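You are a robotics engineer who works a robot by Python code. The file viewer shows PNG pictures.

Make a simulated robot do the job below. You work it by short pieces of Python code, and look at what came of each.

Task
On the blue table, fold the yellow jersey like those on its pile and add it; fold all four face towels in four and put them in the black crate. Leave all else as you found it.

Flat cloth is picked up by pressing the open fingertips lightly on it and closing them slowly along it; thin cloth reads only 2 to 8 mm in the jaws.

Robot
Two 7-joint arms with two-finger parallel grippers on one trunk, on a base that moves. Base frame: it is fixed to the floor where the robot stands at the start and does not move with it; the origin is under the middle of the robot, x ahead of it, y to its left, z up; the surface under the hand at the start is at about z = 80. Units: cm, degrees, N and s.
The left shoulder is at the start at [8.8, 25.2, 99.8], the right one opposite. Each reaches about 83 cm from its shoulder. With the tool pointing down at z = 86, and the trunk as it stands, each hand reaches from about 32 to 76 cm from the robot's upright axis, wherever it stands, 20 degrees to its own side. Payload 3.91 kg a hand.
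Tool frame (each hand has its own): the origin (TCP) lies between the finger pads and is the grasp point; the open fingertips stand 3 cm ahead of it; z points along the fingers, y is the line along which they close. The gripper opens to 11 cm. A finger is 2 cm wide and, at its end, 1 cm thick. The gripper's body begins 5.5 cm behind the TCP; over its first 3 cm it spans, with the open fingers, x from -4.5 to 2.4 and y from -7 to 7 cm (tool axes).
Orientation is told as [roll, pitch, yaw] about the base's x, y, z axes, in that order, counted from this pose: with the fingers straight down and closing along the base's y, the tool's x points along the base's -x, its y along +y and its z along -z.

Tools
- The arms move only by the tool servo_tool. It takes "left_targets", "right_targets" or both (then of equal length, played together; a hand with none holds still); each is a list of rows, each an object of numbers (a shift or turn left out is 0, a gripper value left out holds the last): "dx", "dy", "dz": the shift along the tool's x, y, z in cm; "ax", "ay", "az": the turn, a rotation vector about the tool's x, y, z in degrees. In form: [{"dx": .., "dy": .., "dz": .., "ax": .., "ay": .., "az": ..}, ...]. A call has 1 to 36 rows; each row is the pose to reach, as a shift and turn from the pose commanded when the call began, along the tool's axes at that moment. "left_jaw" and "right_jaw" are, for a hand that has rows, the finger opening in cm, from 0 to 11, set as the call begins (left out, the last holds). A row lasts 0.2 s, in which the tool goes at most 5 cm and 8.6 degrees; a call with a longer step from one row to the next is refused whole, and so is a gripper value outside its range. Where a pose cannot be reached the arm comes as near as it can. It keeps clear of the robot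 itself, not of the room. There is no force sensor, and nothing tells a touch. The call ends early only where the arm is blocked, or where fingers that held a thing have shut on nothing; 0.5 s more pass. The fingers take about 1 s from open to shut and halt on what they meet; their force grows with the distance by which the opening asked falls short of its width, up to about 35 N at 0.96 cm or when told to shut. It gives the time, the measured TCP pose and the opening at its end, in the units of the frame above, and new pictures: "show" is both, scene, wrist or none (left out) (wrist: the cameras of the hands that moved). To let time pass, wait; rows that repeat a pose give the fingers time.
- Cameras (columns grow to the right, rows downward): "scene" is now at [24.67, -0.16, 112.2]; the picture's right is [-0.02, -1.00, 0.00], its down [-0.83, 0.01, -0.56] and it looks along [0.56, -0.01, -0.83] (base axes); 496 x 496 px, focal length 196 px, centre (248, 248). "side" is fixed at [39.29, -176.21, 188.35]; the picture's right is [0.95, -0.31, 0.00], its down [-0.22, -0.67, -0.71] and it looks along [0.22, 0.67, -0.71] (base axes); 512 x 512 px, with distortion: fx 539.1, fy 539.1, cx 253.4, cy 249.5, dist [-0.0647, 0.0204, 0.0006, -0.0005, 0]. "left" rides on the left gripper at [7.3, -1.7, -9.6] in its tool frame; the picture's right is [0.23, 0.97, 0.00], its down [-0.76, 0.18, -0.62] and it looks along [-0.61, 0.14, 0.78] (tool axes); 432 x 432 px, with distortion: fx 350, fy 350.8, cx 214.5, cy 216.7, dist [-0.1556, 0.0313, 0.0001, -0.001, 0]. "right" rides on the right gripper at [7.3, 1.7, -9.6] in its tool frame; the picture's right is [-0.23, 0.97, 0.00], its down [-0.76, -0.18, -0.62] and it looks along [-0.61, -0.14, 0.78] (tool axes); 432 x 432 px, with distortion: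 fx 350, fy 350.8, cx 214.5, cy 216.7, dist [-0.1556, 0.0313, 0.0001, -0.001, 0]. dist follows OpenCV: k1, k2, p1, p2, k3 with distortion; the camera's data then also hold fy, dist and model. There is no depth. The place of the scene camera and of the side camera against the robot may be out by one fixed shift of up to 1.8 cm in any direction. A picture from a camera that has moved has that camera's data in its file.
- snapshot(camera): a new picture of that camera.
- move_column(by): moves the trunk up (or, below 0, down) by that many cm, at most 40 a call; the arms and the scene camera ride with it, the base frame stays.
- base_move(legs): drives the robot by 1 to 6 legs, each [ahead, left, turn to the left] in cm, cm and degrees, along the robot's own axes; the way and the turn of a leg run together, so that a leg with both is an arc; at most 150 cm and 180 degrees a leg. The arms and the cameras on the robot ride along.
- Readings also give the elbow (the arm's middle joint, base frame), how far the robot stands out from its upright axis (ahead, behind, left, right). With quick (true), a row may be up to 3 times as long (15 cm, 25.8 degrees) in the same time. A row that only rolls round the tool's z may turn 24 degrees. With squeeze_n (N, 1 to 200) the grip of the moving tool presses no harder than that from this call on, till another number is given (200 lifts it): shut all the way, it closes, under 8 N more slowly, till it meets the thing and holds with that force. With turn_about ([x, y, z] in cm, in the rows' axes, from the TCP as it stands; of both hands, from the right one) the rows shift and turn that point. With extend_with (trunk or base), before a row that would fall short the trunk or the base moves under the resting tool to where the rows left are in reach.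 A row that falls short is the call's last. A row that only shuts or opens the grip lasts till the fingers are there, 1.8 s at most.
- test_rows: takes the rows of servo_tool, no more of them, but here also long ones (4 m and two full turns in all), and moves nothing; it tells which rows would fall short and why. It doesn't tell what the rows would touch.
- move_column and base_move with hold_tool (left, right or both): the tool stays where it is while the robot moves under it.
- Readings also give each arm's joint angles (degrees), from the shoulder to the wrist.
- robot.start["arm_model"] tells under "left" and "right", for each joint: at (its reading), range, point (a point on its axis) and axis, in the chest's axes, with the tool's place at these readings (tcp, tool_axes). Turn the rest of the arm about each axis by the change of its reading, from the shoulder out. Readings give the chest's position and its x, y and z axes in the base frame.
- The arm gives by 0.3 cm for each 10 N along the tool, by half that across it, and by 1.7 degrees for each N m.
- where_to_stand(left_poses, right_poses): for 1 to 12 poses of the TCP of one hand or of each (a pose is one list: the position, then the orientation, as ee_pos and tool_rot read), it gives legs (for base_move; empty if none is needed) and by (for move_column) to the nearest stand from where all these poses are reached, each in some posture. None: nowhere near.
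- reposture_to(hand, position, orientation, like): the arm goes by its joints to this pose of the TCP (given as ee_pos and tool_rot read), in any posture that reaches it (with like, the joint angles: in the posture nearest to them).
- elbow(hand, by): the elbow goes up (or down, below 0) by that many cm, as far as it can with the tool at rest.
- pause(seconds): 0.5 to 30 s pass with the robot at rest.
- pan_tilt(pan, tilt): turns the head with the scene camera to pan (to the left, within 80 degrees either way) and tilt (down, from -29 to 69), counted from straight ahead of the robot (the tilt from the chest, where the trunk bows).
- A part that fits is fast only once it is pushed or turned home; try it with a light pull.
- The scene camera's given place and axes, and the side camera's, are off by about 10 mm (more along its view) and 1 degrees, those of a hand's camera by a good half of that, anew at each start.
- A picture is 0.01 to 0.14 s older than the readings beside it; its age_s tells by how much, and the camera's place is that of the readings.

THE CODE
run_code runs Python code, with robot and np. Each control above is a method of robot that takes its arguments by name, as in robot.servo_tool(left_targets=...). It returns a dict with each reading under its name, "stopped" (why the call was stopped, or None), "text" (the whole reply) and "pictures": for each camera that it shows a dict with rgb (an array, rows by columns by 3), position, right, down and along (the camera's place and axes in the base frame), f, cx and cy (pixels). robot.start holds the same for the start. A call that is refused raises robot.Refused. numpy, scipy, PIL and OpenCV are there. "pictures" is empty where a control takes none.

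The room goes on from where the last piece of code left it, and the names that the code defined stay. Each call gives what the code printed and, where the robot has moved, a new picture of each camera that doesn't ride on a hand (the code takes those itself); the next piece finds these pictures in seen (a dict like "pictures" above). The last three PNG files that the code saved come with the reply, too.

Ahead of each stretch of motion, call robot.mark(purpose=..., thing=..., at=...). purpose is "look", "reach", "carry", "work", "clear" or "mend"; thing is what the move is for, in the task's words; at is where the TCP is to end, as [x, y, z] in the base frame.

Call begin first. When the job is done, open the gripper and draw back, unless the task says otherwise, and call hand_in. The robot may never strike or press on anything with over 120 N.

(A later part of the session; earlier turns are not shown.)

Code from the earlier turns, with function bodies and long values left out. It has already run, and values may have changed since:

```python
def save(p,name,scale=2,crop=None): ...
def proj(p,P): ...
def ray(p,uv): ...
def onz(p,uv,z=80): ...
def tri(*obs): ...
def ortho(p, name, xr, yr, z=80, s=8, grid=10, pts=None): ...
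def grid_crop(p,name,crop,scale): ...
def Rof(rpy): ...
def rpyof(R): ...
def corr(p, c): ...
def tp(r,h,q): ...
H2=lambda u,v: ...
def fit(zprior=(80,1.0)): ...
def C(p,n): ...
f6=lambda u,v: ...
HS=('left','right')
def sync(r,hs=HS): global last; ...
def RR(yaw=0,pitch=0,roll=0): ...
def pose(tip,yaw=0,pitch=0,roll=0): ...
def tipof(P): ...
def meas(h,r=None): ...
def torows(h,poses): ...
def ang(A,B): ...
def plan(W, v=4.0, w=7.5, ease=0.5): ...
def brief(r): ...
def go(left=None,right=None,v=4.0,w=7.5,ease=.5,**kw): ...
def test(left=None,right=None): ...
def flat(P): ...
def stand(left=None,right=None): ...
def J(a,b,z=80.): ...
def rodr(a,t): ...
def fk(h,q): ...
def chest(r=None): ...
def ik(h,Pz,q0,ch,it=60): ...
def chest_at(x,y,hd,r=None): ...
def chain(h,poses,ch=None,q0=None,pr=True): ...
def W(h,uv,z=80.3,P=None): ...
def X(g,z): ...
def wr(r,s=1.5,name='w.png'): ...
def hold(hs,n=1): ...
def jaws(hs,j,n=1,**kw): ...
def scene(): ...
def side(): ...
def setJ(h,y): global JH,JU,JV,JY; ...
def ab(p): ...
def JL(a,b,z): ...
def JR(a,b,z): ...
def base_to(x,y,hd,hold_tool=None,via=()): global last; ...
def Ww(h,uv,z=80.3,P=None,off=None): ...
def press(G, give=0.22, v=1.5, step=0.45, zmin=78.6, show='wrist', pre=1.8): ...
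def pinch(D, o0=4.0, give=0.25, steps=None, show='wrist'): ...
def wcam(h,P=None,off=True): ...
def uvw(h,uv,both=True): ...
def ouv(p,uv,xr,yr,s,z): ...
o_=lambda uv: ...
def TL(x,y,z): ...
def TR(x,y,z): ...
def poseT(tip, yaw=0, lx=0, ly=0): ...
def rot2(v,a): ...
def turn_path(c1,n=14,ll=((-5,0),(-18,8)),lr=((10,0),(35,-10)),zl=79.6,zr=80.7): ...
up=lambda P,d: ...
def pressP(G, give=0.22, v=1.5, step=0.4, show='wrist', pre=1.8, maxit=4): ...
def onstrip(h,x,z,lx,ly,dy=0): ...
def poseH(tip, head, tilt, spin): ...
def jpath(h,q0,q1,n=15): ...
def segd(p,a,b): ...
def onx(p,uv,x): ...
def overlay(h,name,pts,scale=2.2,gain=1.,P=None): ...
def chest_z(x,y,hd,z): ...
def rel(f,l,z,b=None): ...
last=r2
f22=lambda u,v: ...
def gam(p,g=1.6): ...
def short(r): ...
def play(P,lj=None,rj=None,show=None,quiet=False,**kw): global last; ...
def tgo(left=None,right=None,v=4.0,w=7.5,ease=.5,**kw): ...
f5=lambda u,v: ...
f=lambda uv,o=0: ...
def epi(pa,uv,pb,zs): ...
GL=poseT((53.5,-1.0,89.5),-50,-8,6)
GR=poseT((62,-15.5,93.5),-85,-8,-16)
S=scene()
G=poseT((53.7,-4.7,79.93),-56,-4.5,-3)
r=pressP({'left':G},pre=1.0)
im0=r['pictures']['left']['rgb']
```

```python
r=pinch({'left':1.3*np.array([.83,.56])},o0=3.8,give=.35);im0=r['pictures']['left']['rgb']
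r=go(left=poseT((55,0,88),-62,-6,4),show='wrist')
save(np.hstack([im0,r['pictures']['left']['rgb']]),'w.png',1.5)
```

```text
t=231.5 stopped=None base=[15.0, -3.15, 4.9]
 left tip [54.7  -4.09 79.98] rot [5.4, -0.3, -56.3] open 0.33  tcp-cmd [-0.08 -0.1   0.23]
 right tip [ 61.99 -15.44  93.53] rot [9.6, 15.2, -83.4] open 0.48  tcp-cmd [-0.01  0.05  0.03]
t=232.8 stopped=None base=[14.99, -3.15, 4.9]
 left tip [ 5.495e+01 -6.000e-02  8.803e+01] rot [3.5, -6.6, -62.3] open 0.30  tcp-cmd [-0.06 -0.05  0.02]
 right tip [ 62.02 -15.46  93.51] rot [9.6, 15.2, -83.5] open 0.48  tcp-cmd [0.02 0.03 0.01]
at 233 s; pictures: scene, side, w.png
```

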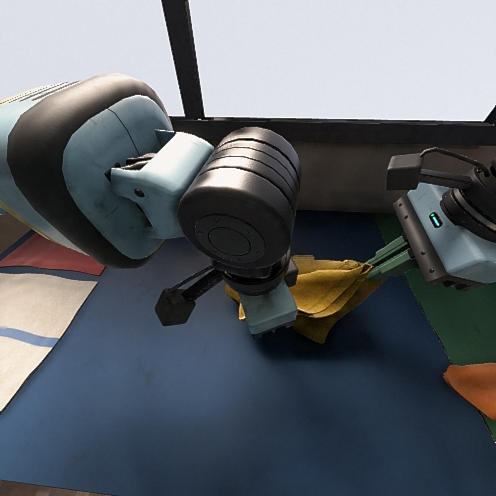

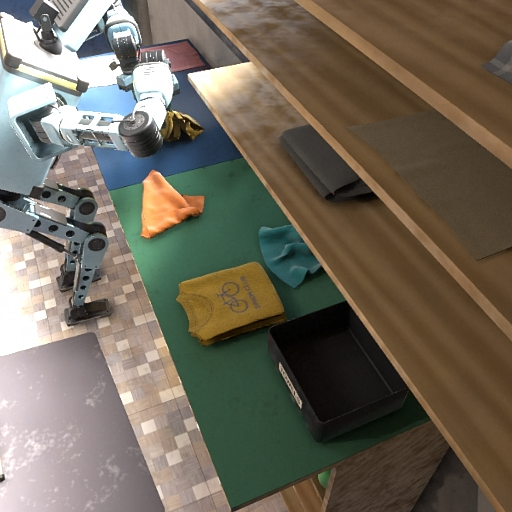

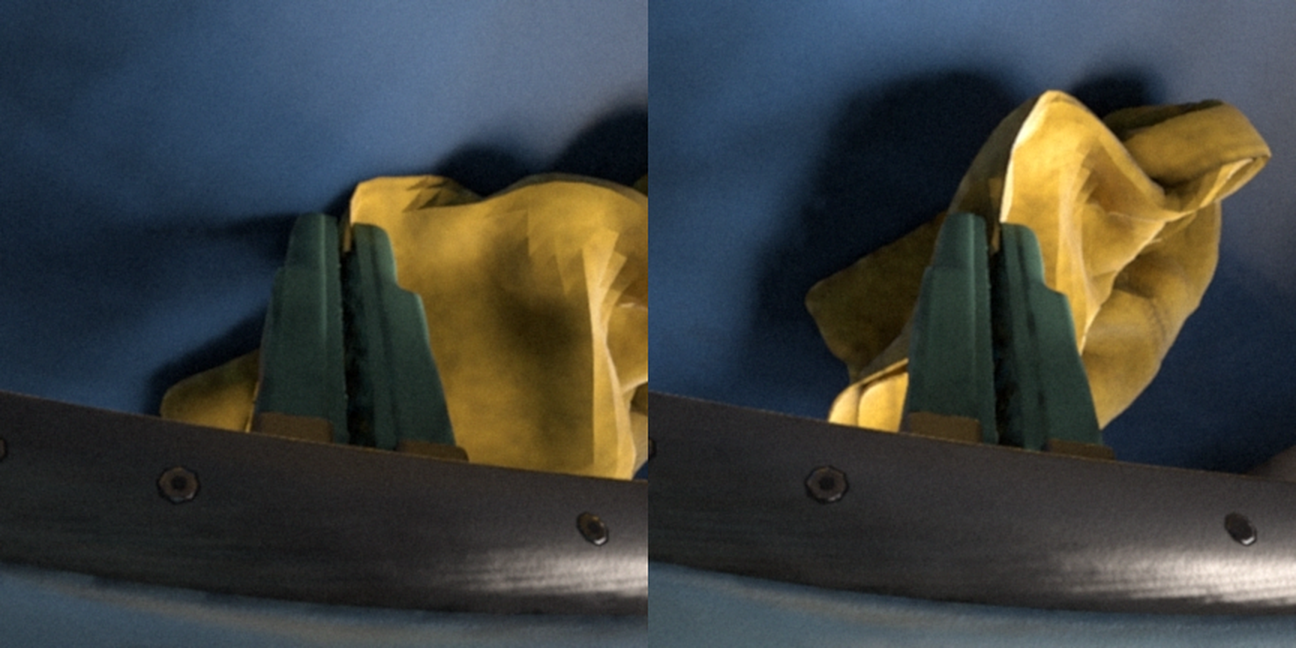

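```python
ch=chest_z(10,3,5,124)
print('hang')
chain('left',[poseT((55,0,108),-62,-6,4),poseT((60,8,120),-80,-10,10),poseT((60,10,130),-85,-20,15)],ch)
chain('right',[poseT((62,-15,112),-85,-8,-16),poseT((60,-10,100),-85,-8,-40),poseT((60,4,94),-85,0,-60),poseT((60,-10,115),-85,-15,-40),poseT((62,-18,134),-85,-30,-15)],ch)
for b in [(8,-5,25),(8,-10,35),(5,-8,20)]:
    print(b);ch=chest_z(*b,124)
    chain('left',[poseT((55,22,130),-70,-20,15),poseT((48,28,132),-30,-10,15),poseT((44,27,132),5,-5,15),poseT((44,12,108),5,0,0)],ch)
    chain('right',[poseT((62,-10,132),-70,-30,-15),poseT((72,10,132),-30,-35,-25),poseT((77,27,132),5,-45,-25),poseT((77,12,108),5,-30,-20)],ch)
    ch=chest_z(b[0],b[1]-20,b[2],124)
    chain('left',[poseT((44,-8,108),5,0,0),poseT((45,-25,83),5,0,-35)],ch)
    chain('right',[poseT((77,-8,108),5,-30,-20),poseT((78,-22,83),5,-25,-35)],ch)
```

```text
hang
left [ 55.   0. 108.] q [121.   5. -95.  91.  99. -81.  18.] err 0.0 elbow [ 44.  31. 131.] wrist [ 53.   2. 130.]
left [ 60.   8. 120.] q [127.  18. -87.  87. 104. -87. -14.] err 0.0 elbow [ 42.  38. 135.] wrist [ 56.  12. 141.]
left [ 60.  10. 130.] q [134.  22. -81.  88. 104. -87. -20.] err 0.0 elbow [ 39.  41. 139.] wrist [ 53.  16. 150.]
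right [ 62. -15. 112.] q [120.  54. -91. 105. 102. -80. 142.] err 0.0 elbow [ 40. -45. 128.] wrist [ 59. -21. 133.]
right [ 60. -10. 100.] q [ 98.  60. -91. 110. 104. -47. 131.] err 0.0 elbow [ 37. -47. 121.] wrist [ 57. -24. 117.]
right [60.  4. 94.] q [ 81.  41. -85.  95. 121. -34. 112.] err 0.0 elbow [ 42. -39. 112.] wrist [ 60. -15. 105.]
right [ 60. -10. 115.] q [118.  63. -90. 116. 108. -55. 141.] err 0.0 elbow [ 36. -48. 127.] wrist [ 55. -24. 131.]
right [ 62. -18. 134.] q [143.  54. -86. 101. 102. -89. 141.] err 0.0 elbow [ 36. -45. 137.] wrist [ 51. -23. 152.]
(8, -5, 25)
left [ 55.  22. 130.] q [130.  23. -79.  76. 109. -89. -35.] err 0.0 elbow [ 23.  41. 137.] wrist [ 48.  28. 150.]
left [ 48.  28. 132.] q [139.  31. -89.  76. 123. -97.  -2.] err 0.0 elbow [ 18.  43. 140.] wrist [ 44.  34. 153.]
left [ 44.  27. 132.] q [145.  33. -95.  82. 131. -98.  35.] err 0.0 elbow [ 16.  44. 141.] wrist [ 42.  33. 153.]
left [ 44.  12. 108.] q [ 134.   12. -109.  104.  114.  -73.   64.] err 0.0 elbow [ 26.  36. 138.] wrist [ 44.  12. 130.]
right [ 62. -10. 132.] q [144.  56. -84. 112.  95. -96. 151.] err 0.0 elbow [ 48. -43. 136.] wrist [ 51. -15. 150.]
right [ 72.  10. 132.] q [134.  29. -88.  81.  82. -77. 110.] err 0.0 elbow [ 53. -27. 137.] wrist [ 60.   1. 148.]
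right [ 77.  27. 132.] q [129. -10. -92.  26.  77. -64.  60.] err 0.0 elbow [ 46.  -6. 136.] wrist [ 62.  19. 146.]
right [ 77.  12. 108.] q [ 115.   26. -100.   78.   72.  -60.   78.] err 0.0 elbow [ 55. -24. 128.] wrist [ 66.   5. 126.]
left [ 44.  -8. 108.] q [124.  14. -97. 104. 106. -83.  68.] err 0.0 elbow [ 27.  18. 133.] wrist [ 44.  -8. 130.]
left [ 45. -25.  83.] q [  65.  -23.  -90.   64.   31. -115.   65.] err 5.4 elbow [ 28.  -5. 104.] wrist [ 43. -32. 101.]
right [ 77.  -8. 108.] q [115.  26. -99.  78.  72. -60.  78.] err 0.0 elbow [ 56. -44. 127.] wrist [ 66. -15. 126.]
right [ 78. -22.  83.] q [  91.   44. -110.   76.   72.  -15.   67.] err 0.0 elbow [ 54. -55. 116.] wrist [ 69. -34.  99.]
(8, -10, 35)
left [ 55.  22. 130.] q [129.  10. -78.  58. 109. -91. -51.] err 0.0 elbow [ 20.  33. 137.] wrist [ 48.  28. 150.]
left [ 48.  28. 132.] q [ 137.   17.  -89.   56.  123. -101.  -18.] err 0.0 elbow [ 16.  35. 140.] wrist [ 44.  34. 153.]
left [ 44.  27. 132.] q [ 144.   20. -101.   64.  134. -100.   18.] err 0.0 elbow [ 13.  35. 142.] wrist [ 42.  33. 153.]
left [ 44.  12. 108.] q [ 136.    6. -113.   95.  120.  -70.   49.] err 0.0 elbow [ 21.  30. 139.] wrist [ 44.  12. 130.]
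right [ 62. -10. 132.] q [ 148.   61.  -87.  116.   95. -101.  159.] err 0.0 elbow [ 53. -43. 136.] wrist [ 51. -15. 150.]
right [ 72.  10. 132.] q [136.  35. -91.  85.  80. -80. 116.] err 0.0 elbow [ 56. -28. 138.] wrist [ 60.   1. 148.]
right [ 77.  27. 132.] q [130.  -1. -96.  31.  74. -66.  66.] err 0.0 elbow [ 49.  -8. 136.] wrist [ 62.  19. 146.]
right [ 77.  12. 108.] q [ 117.   34. -103.   82.   70.  -62.   85.] err 0.0 elbow [ 59. -25. 128.] wrist [ 66.   5. 126.]
left [ 44.  -8. 108.] q [123.   9. -97.  95. 105. -84.  54.] err 0.0 elbow [ 22.  13. 132.] wrist [ 44.  -8. 130.]
left [ 45. -25.  83.] q [  59.  -23.  -87.   66.   19. -115.   53.] err 5.9 elbow [ 24.  -7. 103.] wrist [ 42. -32. 100.]
right [ 77.  -8. 108.] q [ 116.   34. -100.   82.   69.  -63.   85.] err 0.0 elbow [ 59. -45. 128.] wrist [ 66. -15. 126.]
right [ 78. -22.  83.] q [  89.   54. -107.   84.   49.  -18.   91.] err 0.0 elbow [ 57. -57. 116.] wrist [ 69. -34.  99.]
(5, -8, 20)
left [ 55.  22. 130.] q [130.  28. -81.  72. 108. -90. -39.] err 0.0 elbow [ 22.  39. 136.] wrist [ 48.  28. 150.]
left [ 48.  28. 132.] q [140.  35. -92.  71. 122. -99.  -6.] err 0.0 elbow [ 18.  41. 139.] wrist [ 44.  34. 153.]
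left [ 44.  27. 132.] q [ 146.   37. -100.   78.  130. -100.   31.] err 0.0 elbow [ 15.  41. 141.] wrist [ 42.  33. 153.]
left [ 44.  12. 108.] q [ 135.   19. -112.  103.  114.  -74.   60.] err 0.0 elbow [ 25.  35. 138.] wrist [ 44.  12. 130.]
right [ 62. -10. 132.] q [140.  45. -85. 101.  92. -91. 147.] err 0.0 elbow [ 45. -43. 138.] wrist [ 51. -15. 150.]
right [ 72.  10. 132.] q [131.  14. -87.  61.  83. -73. 100.] err 0.0 elbow [ 47. -25. 137.] wrist [ 60.   1. 148.]
right [ 77.  27. 132.] q [127. -14. -97.  24.  81. -55.  60.] err 5.1 elbow [ 39.  -7. 133.] wrist [ 59.  15. 142.]
right [ 77.  12. 108.] q [ 114.    9. -102.   52.   82.  -55.   64.] err 0.0 elbow [ 49. -21. 127.] wrist [ 66.   5. 126.]
left [ 44.  -8. 108.] q [124.  22. -99. 103. 105. -84.  64.] err 0.0 elbow [ 26.  17. 132.] wrist [ 44.  -8. 130.]
left [ 45. -25.  83.] q [  68.  -23.  -87.   57.   33. -114.   63.] err 2.1 elbow [ 27. -10. 105.] wrist [ 44. -35. 101.]
right [ 77.  -8. 108.] q [112.   9. -97.  52.  78. -57.  64.] err 0.0 elbow [ 50. -41. 126.] wrist [ 66. -15. 126.]
right [ 78. -22.  83.] q [ 86.  29. -97.  56.  93. -23.  37.] err 0.0 elbow [ 49. -53. 112.] wrist [ 69. -34.  99.]
at 233 s; pictures: none, as the robot has not moved
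```

```python
robot.mark(purpose="mend",thing="yellow jersey",at=[53,22,141])
r=robot.move_column(by=20);sync(r);print(brief(r))
r=base_to(5,-5,22)
print(last['chest position'],last['chest axes'])
def poseB(f,l,z,yaw=0,lf=0,ll=0,b=None):
    b=b or last['robot x, y, heading'];lx,ly=rot2([lf,ll],b[2])
    return poseT(rel(f,l,z,b),yaw+b[2],lx,ly)
WL=[poseB(48,6,124,-85,-15,10),poseB(54,8,141,-90,-32,15)]
WR=[poseB(48,-20,116,-90,-10,-25),poseB(50,-22,108,-90,-8,-50)]
print(test(WL,WR))
chain('left',WL);chain('right',WR)
```

```text
t=236.7 stopped=None base=[15.0, -3.15, 4.9]
 left tip [ 54.99  -0.11 107.94] rot [3.5, -6.6, -62.4] open 0.30  tcp-cmd [0. 0. 0.]
 right tip [ 62.12 -15.48 113.32] rot [9.4, 15.0, -84.0] open 0.46  tcp-cmd [0. 0. 0.]
[[-10.193827724462981, 0.5286665740035225, 17.1]]
t=238.7 stopped=None base=[5.22, -5.19, 22.0]
 left tip [ 42.25   9.53 108.02] rot [3.4, -6.4, -45.5] open 0.30  tcp-cmd [0. 0. 0.]
 right tip [ 53.48  -3.14 113.49] rot [9.6, 15.0, -67.0] open 0.46  tcp-cmd [0. 0. 0.]
[4.98, -5.09, 124.65] [[0.9068, 0.3685, -0.2045], [-0.3765, 0.9264, -0.0002], [0.1894, 0.0771, 0.9789]]
every row is in reach
left [ 47.  18. 124.] q [118.  24. -75.  94.  95. -96. -13.] err 0.0 elbow [ 21.  41. 134.] wrist [ 41.  20. 145.]
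left [ 52.  22. 141.] q [131.  21. -70.  74.  90. -95. -33.] err 0.0 elbow [ 20.  38. 141.] wrist [ 40.  23. 159.]
right [ 57.  -6. 116.] q [ 92.  51. -57. 104.  97. -90. 144.] err 0.0 elbow [ 47. -41. 122.] wrist [ 57. -16. 136.]
right [ 60.  -7. 108.] q [ 71.  57. -50.  95. 113. -71. 119.] err 0.0 elbow [ 43. -46. 116.] wrist [ 64. -23. 122.]
at 239 s; pictures: scene, side
```

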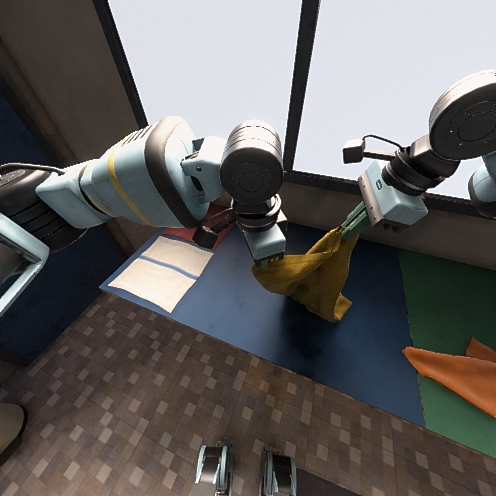

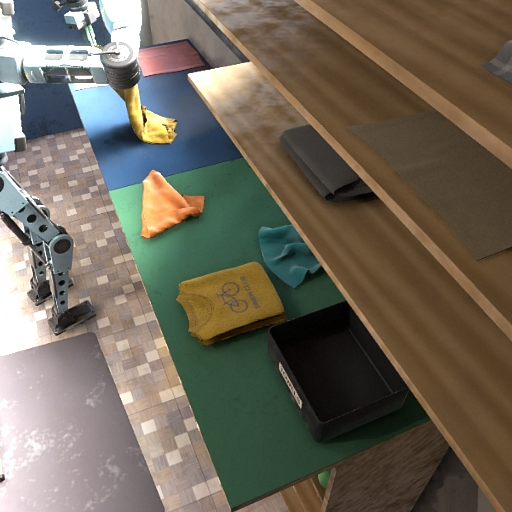

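```python
S=scene();Sd=side()
grid_crop(dict(rgb=gam(S,1.6)),'a.png',(220,200,390,340),6)
grid_crop(dict(rgb=gam(Sd,1.1)),'c.png',(100,60,200,160),8)
PW={h:robot.snapshot(camera=h)['pictures'][h] for h in HS}
save(np.hstack([PW[h]['rgb'] for h in HS]),'w.png',1.5)
```

```text
at 240 s; pictures: a.png, c.png, w.png
```

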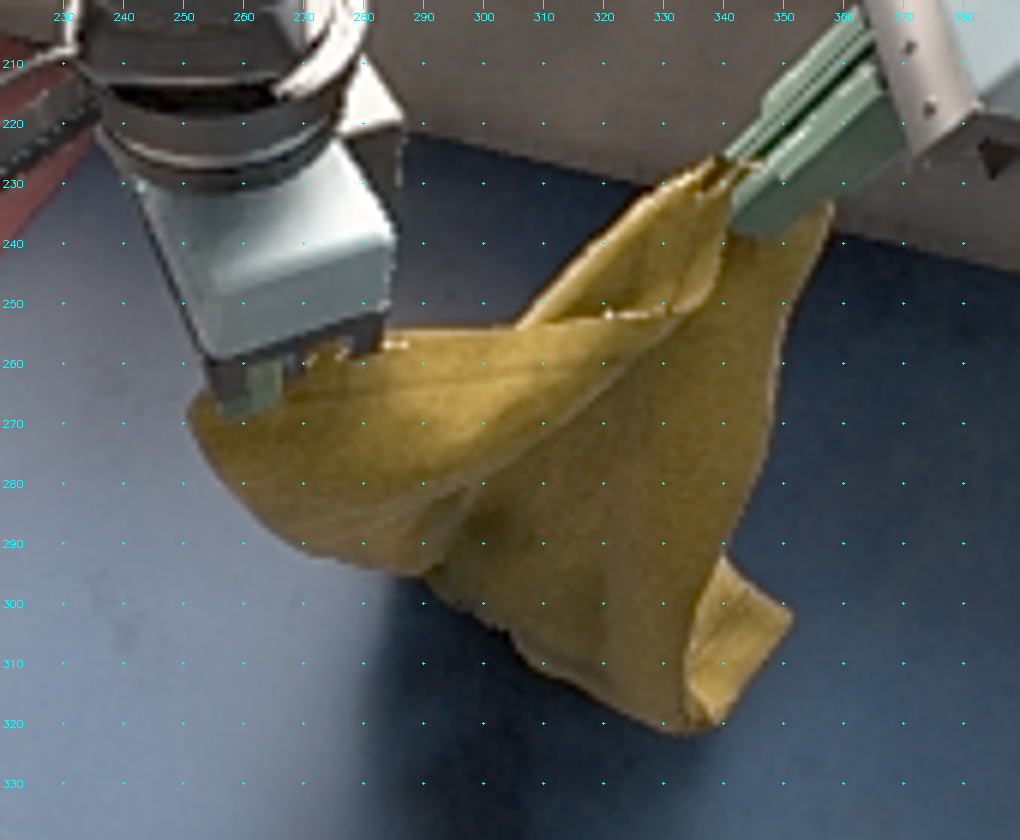

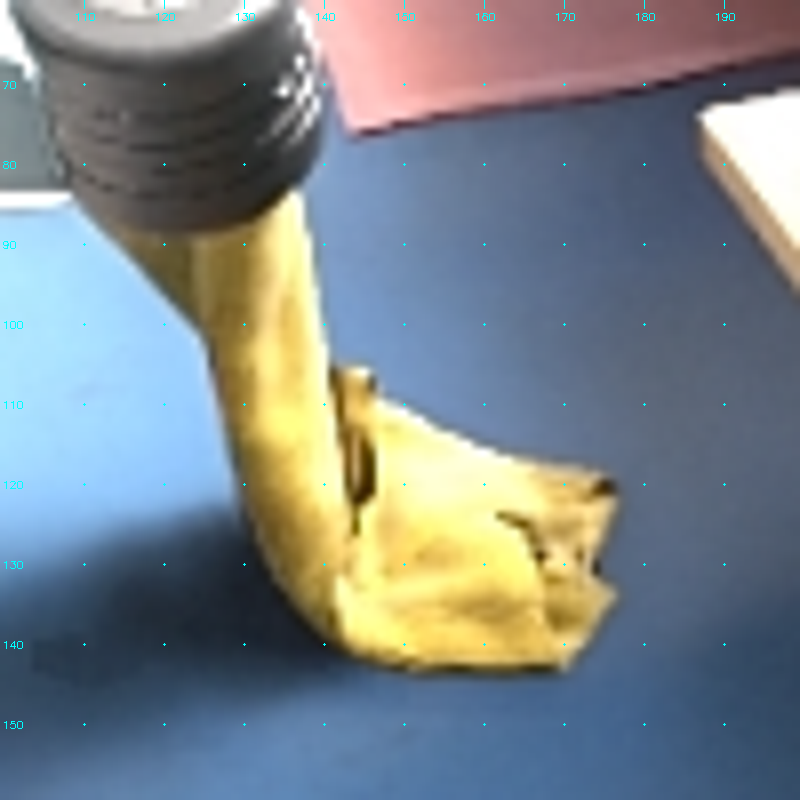

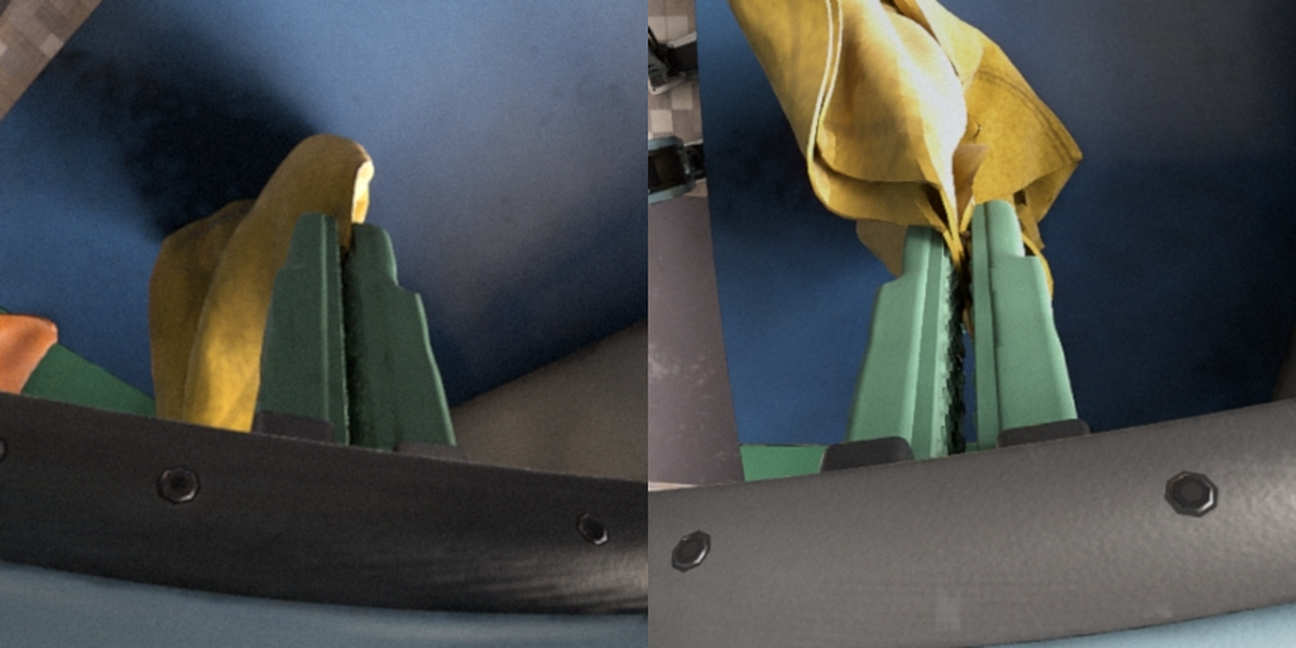

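```python
robot.mark(purpose="mend",thing="yellow jersey",at=[47,24,137])
WL=[poseT((43,11,119),-45,-10,8),poseT((44,16,134),-35,-12,10),poseT((47,24,135),-10,-12,10)]
WR=[poseT((57,-4,121),-55,-12,-15),poseT((62,3,134),-38,-25,-20),poseT((68.5,18.5,135),-12,-30,-22)]
chain('left',WL);chain('right',WR)
print([np.linalg.norm(tipof(a)-tipof(b)) for a,b in zip(WL,WR)])
print(test(WL,WR))
```

```text
left [ 43.  11. 119.] q [112.  20. -74. 101.  98. -95.  17.] err 0.0 elbow [ 23.  39. 131.] wrist [ 39.  14. 140.]
left [ 44.  16. 134.] q [ 132.   22.  -78.   82.  115. -100.   12.] err 0.0 elbow [ 19.  38. 141.] wrist [ 39.  20. 155.]
left [ 47.  24. 135.] q [137.  24. -90.  70. 120. -99.  20.] err 0.0 elbow [ 17.  39. 142.] wrist [ 42.  28. 156.]
right [ 57.  -4. 121.] q [111.  44. -71. 104.  92. -97. 139.] err 0.0 elbow [ 48. -37. 129.] wrist [ 52. -10. 142.]
right [ 62.   3. 134.] q [124.  29. -72.  83.  86. -96. 115.] err 0.0 elbow [ 47. -30. 136.] wrist [ 53.  -4. 153.]
right [ 68.  18. 135.] q [126.  -3. -76.  32.  78. -83.  71.] err 0.0 elbow [ 42. -12. 138.] wrist [ 58.  11. 153.]
[np.float64(20.615528128088304), np.float64(22.20360331117452), np.float64(22.192341021172147)]
every row is in reach
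at 240 s; pictures: scene, side
```

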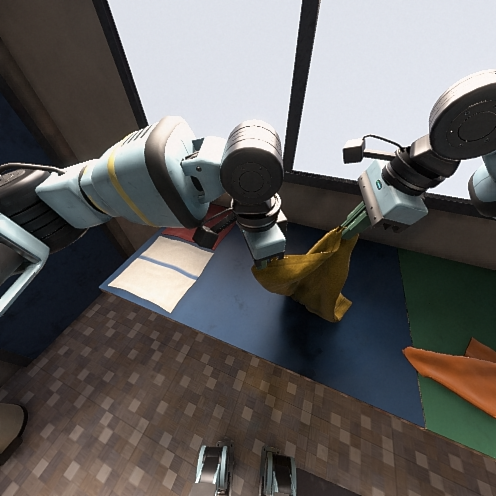

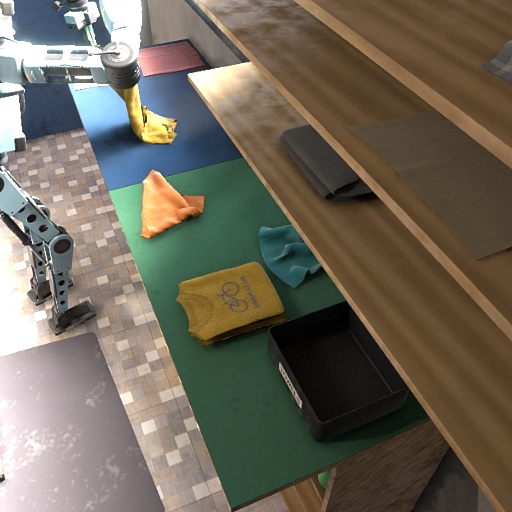

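```python
r=go(left=WL,right=WR,v=3.5,show='wrist');wr(r)
S=scene();Sd=side()
save(gam(S,1.4),'a.png',2)
grid_crop(dict(rgb=gam(Sd,1.0)),'c.png',(70,0,230,160),6)
```

```text
t=243.4 stopped=None base=[5.2, -5.2, 22.0]
 left tip [ 47.06  23.99 134.92] rot [-8.0, -13.7, -9.1] open 0.30  tcp-cmd [ 0.05 -0.01 -0.08]
 right tip [ 68.57  18.44 134.96] rot [29.6, -23.8, -18.7] open 0.46  tcp-cmd [ 0.06 -0.06 -0.04]
at 245 s; pictures: scene, side, w.png, a.png, c.png
```

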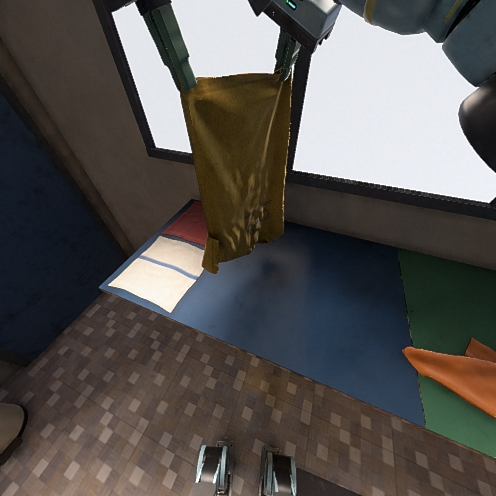

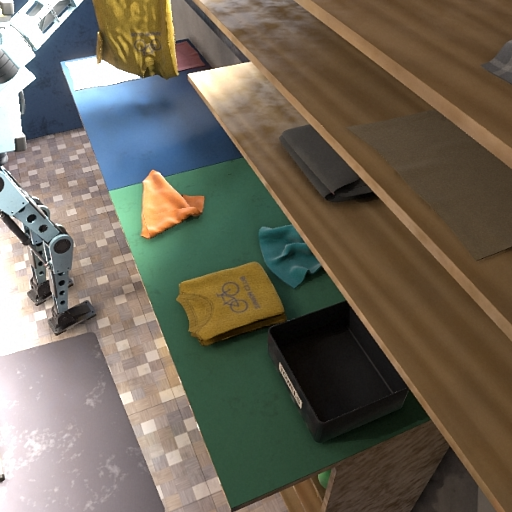

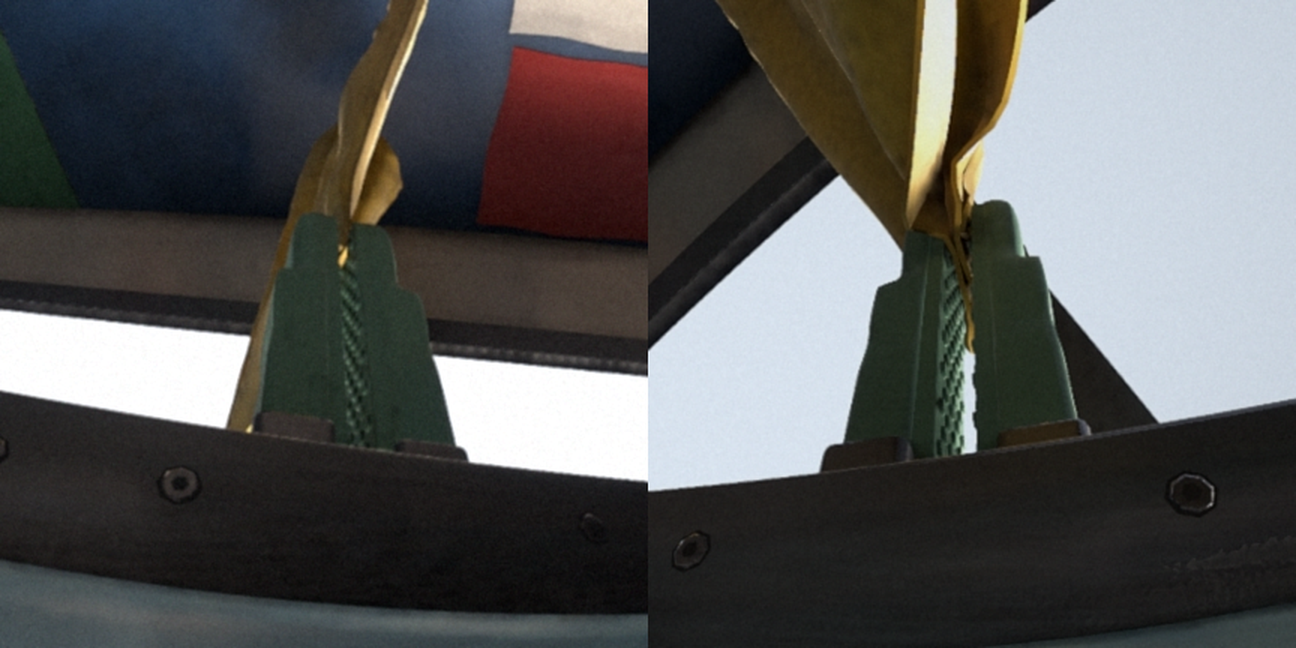

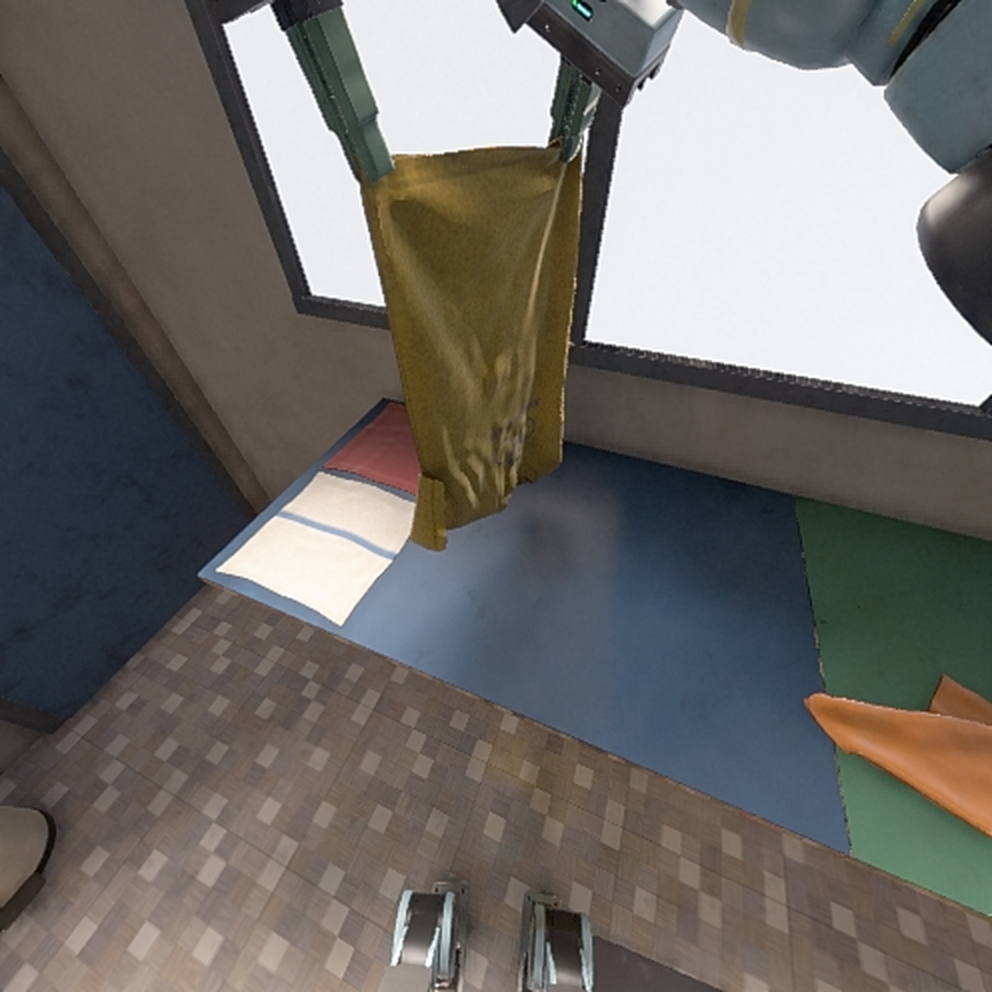

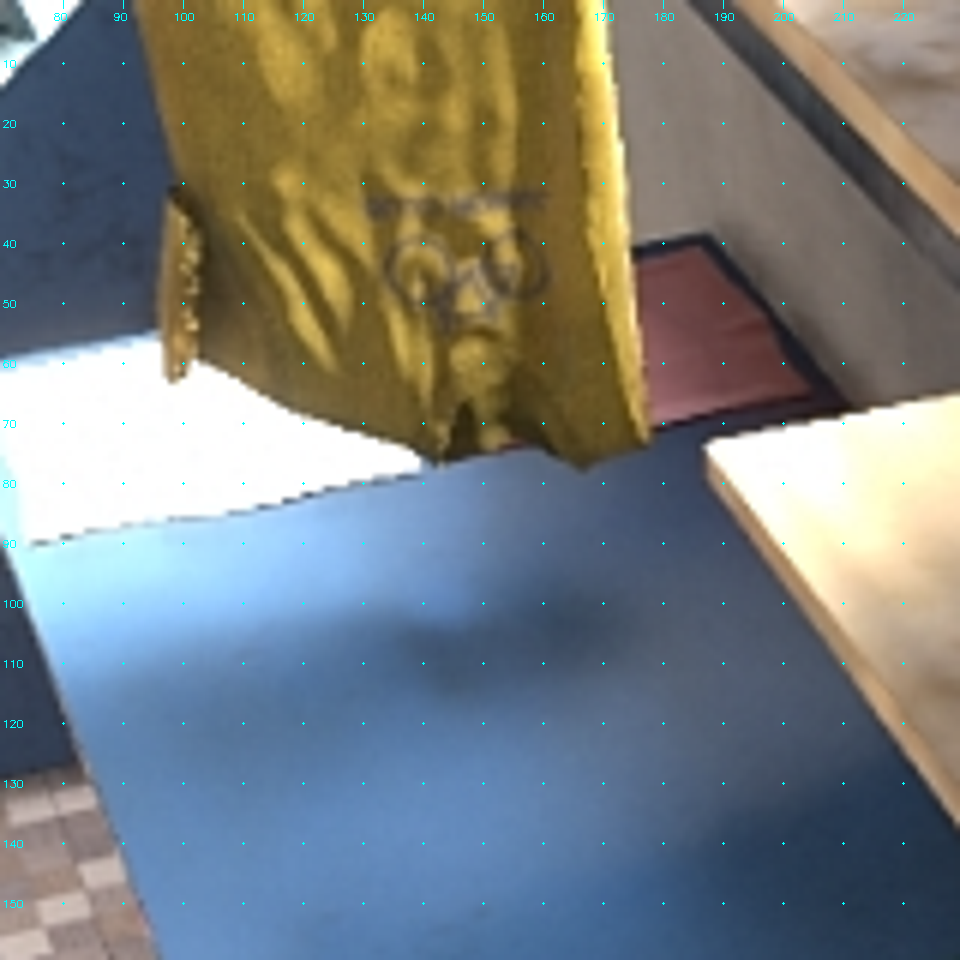

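```python
print(tri((S,(252,255)),(Sd,(143,77))), tri((S,(281,230)),(Sd,(177,73))), tri((S,(219,274)),(Sd,(99,62))),tri((S,(219,241)),(Sd,(99,32))))
def pair(c,z,ang_,d,yl,ll,lr):
    u=rot2([1,0],ang_);c=np.array(c,float)
    return poseT(X(c-u*d/2,z),ang_+yl,*ll),poseT(X(c+u*d/2,z),ang_+yl,*lr)
K=[pair((54.5,29,131),0,0,0,0,(0,0),(0,0))] if 0 else []
K=[pair((54.5,29),133,-4,22.8,0,(-10,8),(-35,-28)),
   pair((56,26),126,0,23,0,(-8,4),(-33,-26)),
   pair((59,16),117,3,23,0,(-6,0),(-28,-22)),
   pair((61.5,2),104,5,23,0,(-4,-4),(-18,-18)),
   pair((62.5,-11),92,5.4,23,0,(-4,-8),(-8,-18)),
   pair((63.3,-20),83,5.4,23,0,(-4,-15),(-4,-25))]
WL=[k[0] for k in K];WR=[k[1] for k in K]
chain('left',WL);chain('right',WR)
print(test(WL,WR))
```

```text
(array([57.93837231, 19.65097578, 89.05595543]), [0.12056189242222311, 0.12056189242222941]) (array([70.66443307, 14.15017594, 91.72579494]), [0.40820178360759773, 0.4082017836075922]) (array([42.57663127, 22.21423277, 96.34741459]), [0.4295906849647307, 0.4295906849647384]) (array([ 44.7209041 ,  22.11409735, 107.42059914]), [0.5551805767022882, 0.555180576702265])
left [ 43.  30. 133.] q [ 136.   34.  -90.   78.  118. -101.   24.] err 0.0 elbow [ 14.  43. 141.] wrist [ 39.  33. 154.]
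left [ 44.  26. 126.] q [133.  31. -94.  87. 115. -94.  35.] err 0.0 elbow [ 16.  42. 139.] wrist [ 41.  28. 148.]
left [ 48.  15. 117.] q [127.  16. -99.  88. 110. -85.  51.] err 0.0 elbow [ 22.  36. 138.] wrist [ 45.  15. 139.]
left [ 50.   1. 104.] q [ 117.   -9. -106.   74.  104.  -78.   63.] err 0.0 elbow [ 30.  23. 132.] wrist [ 48.  -1. 126.]
left [ 51. -12.  92.] q [  91.  -23. -100.   54.   78.  -84.   70.] err 7.4 elbow [ 29.  15. 115.] wrist [ 50.  -8. 113.]
left [ 52. -21.  83.] q [ 71. -23. -92.  47.  49. -86.  74.] err 19.5 elbow [ 25.  13. 107.] wrist [ 47.  -8. 102.]
right [ 66.  28. 133.] q [125. -21. -72.  12.  71. -70.  61.] err 0.0 elbow [ 36.  -4. 137.] wrist [ 54.  19. 149.]
right [ 68.  26. 126.] q [115.  -7. -76.  39.  67. -72.  70.] err 0.0 elbow [ 43.  -9. 133.] wrist [ 56.  17. 142.]
right [ 70.  17. 117.] q [107.  12. -78.  61.  68. -74.  70.] err 0.0 elbow [ 48. -19. 128.] wrist [ 60.   9. 135.]
right [ 73.   3. 104.] q [ 95.  30. -79.  72.  74. -71.  59.] err 0.0 elbow [ 50. -30. 121.] wrist [ 66.  -4. 124.]
right [ 74. -10.  92.] q [ 83.  42. -77.  66.  85. -66.  39.] err 0.0 elbow [ 48. -37. 116.] wrist [ 71. -17. 113.]
right [ 75. -19.  83.] q [ 72.  44. -72.  49. 100. -61.  11.] err 0.0 elbow [ 46. -38. 112.] wrist [ 73. -28. 103.]
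left hand would fall short: row 5, 6 (row 5: the arm would meet the robot's body; short by 12.1 cm and 3.0 degrees; no clear posture reaches the last pose from here; it does with the base 0.0 cm ahead and -20.0 to the left; with extend_with the robot looks for a place from which the rows are in reach)
right hand would fall short: row 1 (row 1: the arm would meet the robot's body; short by 2.3 cm and 2.0 degrees; another posture of the arm reaches the last pose; with extend_with the robot looks for a place from which the rows are in reach)
at 250 s; pictures: scene, side
```

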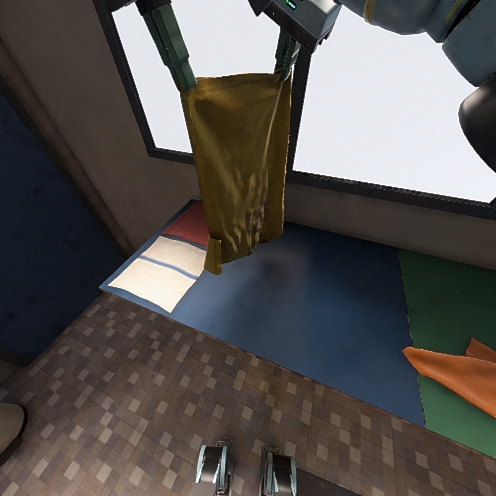

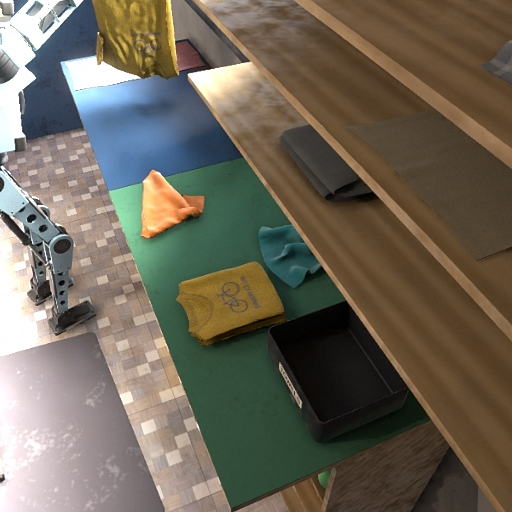

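```python
robot.mark(purpose="mend",thing="yellow jersey",at=[44,30,135])
r=base_to(10,-6,35)
K=[pair((54.5,31),131,10,22.8,-5,(-8,8),(-28,-24)),
   pair((55.5,28),124,9,23,-3,(-8,4),(-28,-24)),
   pair((58.5,18),115,7,23,0,(-6,0),(-26,-22)),
   pair((61,6),105,5.4,23,0,(-4,0),(-24,-22))]
WL=[k[0] for k in K];WR=[k[1] for k in K]
chain('left',WL);chain('right',WR)
print(test(WL,WR))
ch=chest_z(7,-19,14,124.6)
K2=[K[-1],pair((62.3,-8),93,5.4,23,0,(-4,-6),(-12,-18)),pair((63.3,-19),83,5.4,23,0,(-4,-15),(-6,-25))]
chain('left',[k[0] for k in K2],ch);chain('right',[k[1] for k in K2],ch)
```

```text
[[3.8448370576564073, -2.9998463132112585, 13.0]]
t=251.6 stopped=None base=[9.99, -5.88, 35.0]
 left tip [ 44.48  31.83 134.88] rot [-8.0, -13.7, 3.7] open 0.30  tcp-cmd [0. 0. 0.]
 right tip [ 66.71  31.22 134.88] rot [29.5, -23.6, -5.4] open 0.46  tcp-cmd [0. 0. 0.]
left [ 43.  29. 131.] q [ 133.   24.  -89.   76.  120. -100.   28.] err 0.0 elbow [ 13.  40. 141.] wrist [ 40.  32. 153.]
left [ 44.  26. 124.] q [130.  24. -92.  88. 115. -91.  37.] err 0.0 elbow [ 14.  41. 139.] wrist [ 41.  28. 146.]
left [ 47.  17. 115.] q [126.  10. -98.  91. 109. -82.  51.] err 0.0 elbow [ 21.  36. 137.] wrist [ 45.  17. 137.]
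left [ 50.   5. 105.] q [ 118.   -9. -103.   82.  105.  -75.   59.] err 0.0 elbow [ 27.  27. 133.] wrist [ 48.   5. 127.]
right [ 66.  33. 131.] q [122.  -6. -75.  35.  69. -84.  70.] err 0.0 elbow [ 47.  -3. 136.] wrist [ 56.  24. 149.]
right [ 67.  30. 124.] q [114.   7. -77.  60.  67. -83.  81.] err 0.0 elbow [ 53.  -8. 132.] wrist [ 57.  21. 142.]
right [ 70.  19. 115.] q [105.  28. -79.  85.  65. -81.  84.] err 0.0 elbow [ 59. -19. 127.] wrist [ 60.  11. 133.]
right [ 72.   7. 105.] q [ 94.  50. -81. 102.  63. -71.  84.] err 0.0 elbow [ 59. -31. 122.] wrist [ 64.  -1. 124.]
every row is in reach
left [ 50.   5. 105.] q [114.  34. -94. 106.  93. -86.  63.] err 0.0 elbow [ 29.  29. 128.] wrist [ 48.   5. 127.]
left [51. -9. 93.] q [ 104.    8. -103.   92.   81.  -81.   78.] err 0.0 elbow [ 37.  16. 122.] wrist [ 49. -11. 115.]
left [ 52. -20.  83.] q [  90.  -20. -109.   57.   75.  -83.   74.] err 0.0 elbow [ 36.  -0. 115.] wrist [ 50. -26. 104.]
right [ 72.   7. 105.] q [102. -10. -79.  37.  67. -63.  58.] err 0.0 elbow [ 46. -26. 122.] wrist [ 64.  -1. 124.]
right [74. -7. 93.] q [ 91.   9. -79.  50.  74. -65.  48.] err 0.0 elbow [ 49. -37. 116.] wrist [ 69. -14. 113.]
right [ 75. -18.  83.] q [ 80.  20. -73.  45.  85. -58.  26.] err 0.0 elbow [ 47. -44. 110.] wrist [ 72. -27. 103.]
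at 252 s; pictures: scene, side
```

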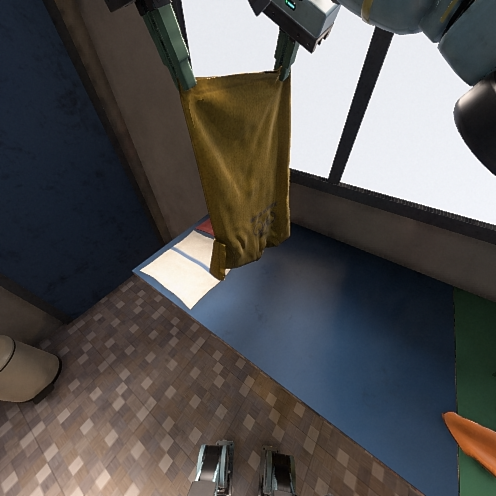

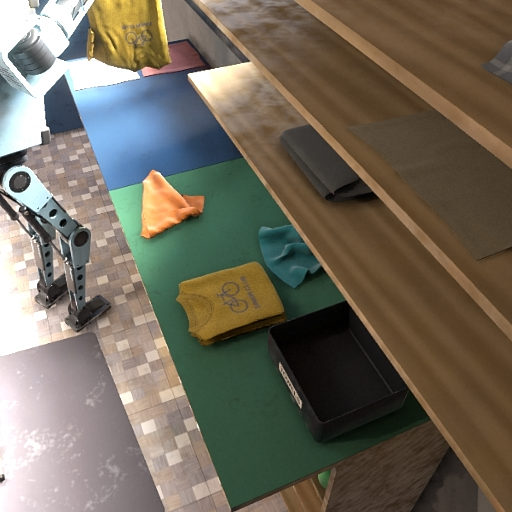

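```python
robot.mark(purpose="mend",thing="yellow jersey",at=[50,5,108])
r=go(left=WL,right=WR,v=2.5,show='wrist');wr(r)
S=scene();Sd=side()
save(gam(S,1.4),'a.png',2)
grid_crop(dict(rgb=gam(Sd,1.0)),'c.png',(70,0,230,160),6)
```

```text
t=256.6 stopped=None base=[10.01, -5.88, 35.0]
 left tip [ 49.52   4.85 105.05] rot [-0.3, -4.0, 5.6] open 0.30  tcp-cmd [-0.03 -0.07  0.05]
 right tip [ 72.48   7.08 105.07] rot [21.0, -25.4, 0.8] open 0.46  tcp-cmd [ 0.03 -0.    0.07]
at 258 s; pictures: scene, side, w.png, a.png, c.png
```

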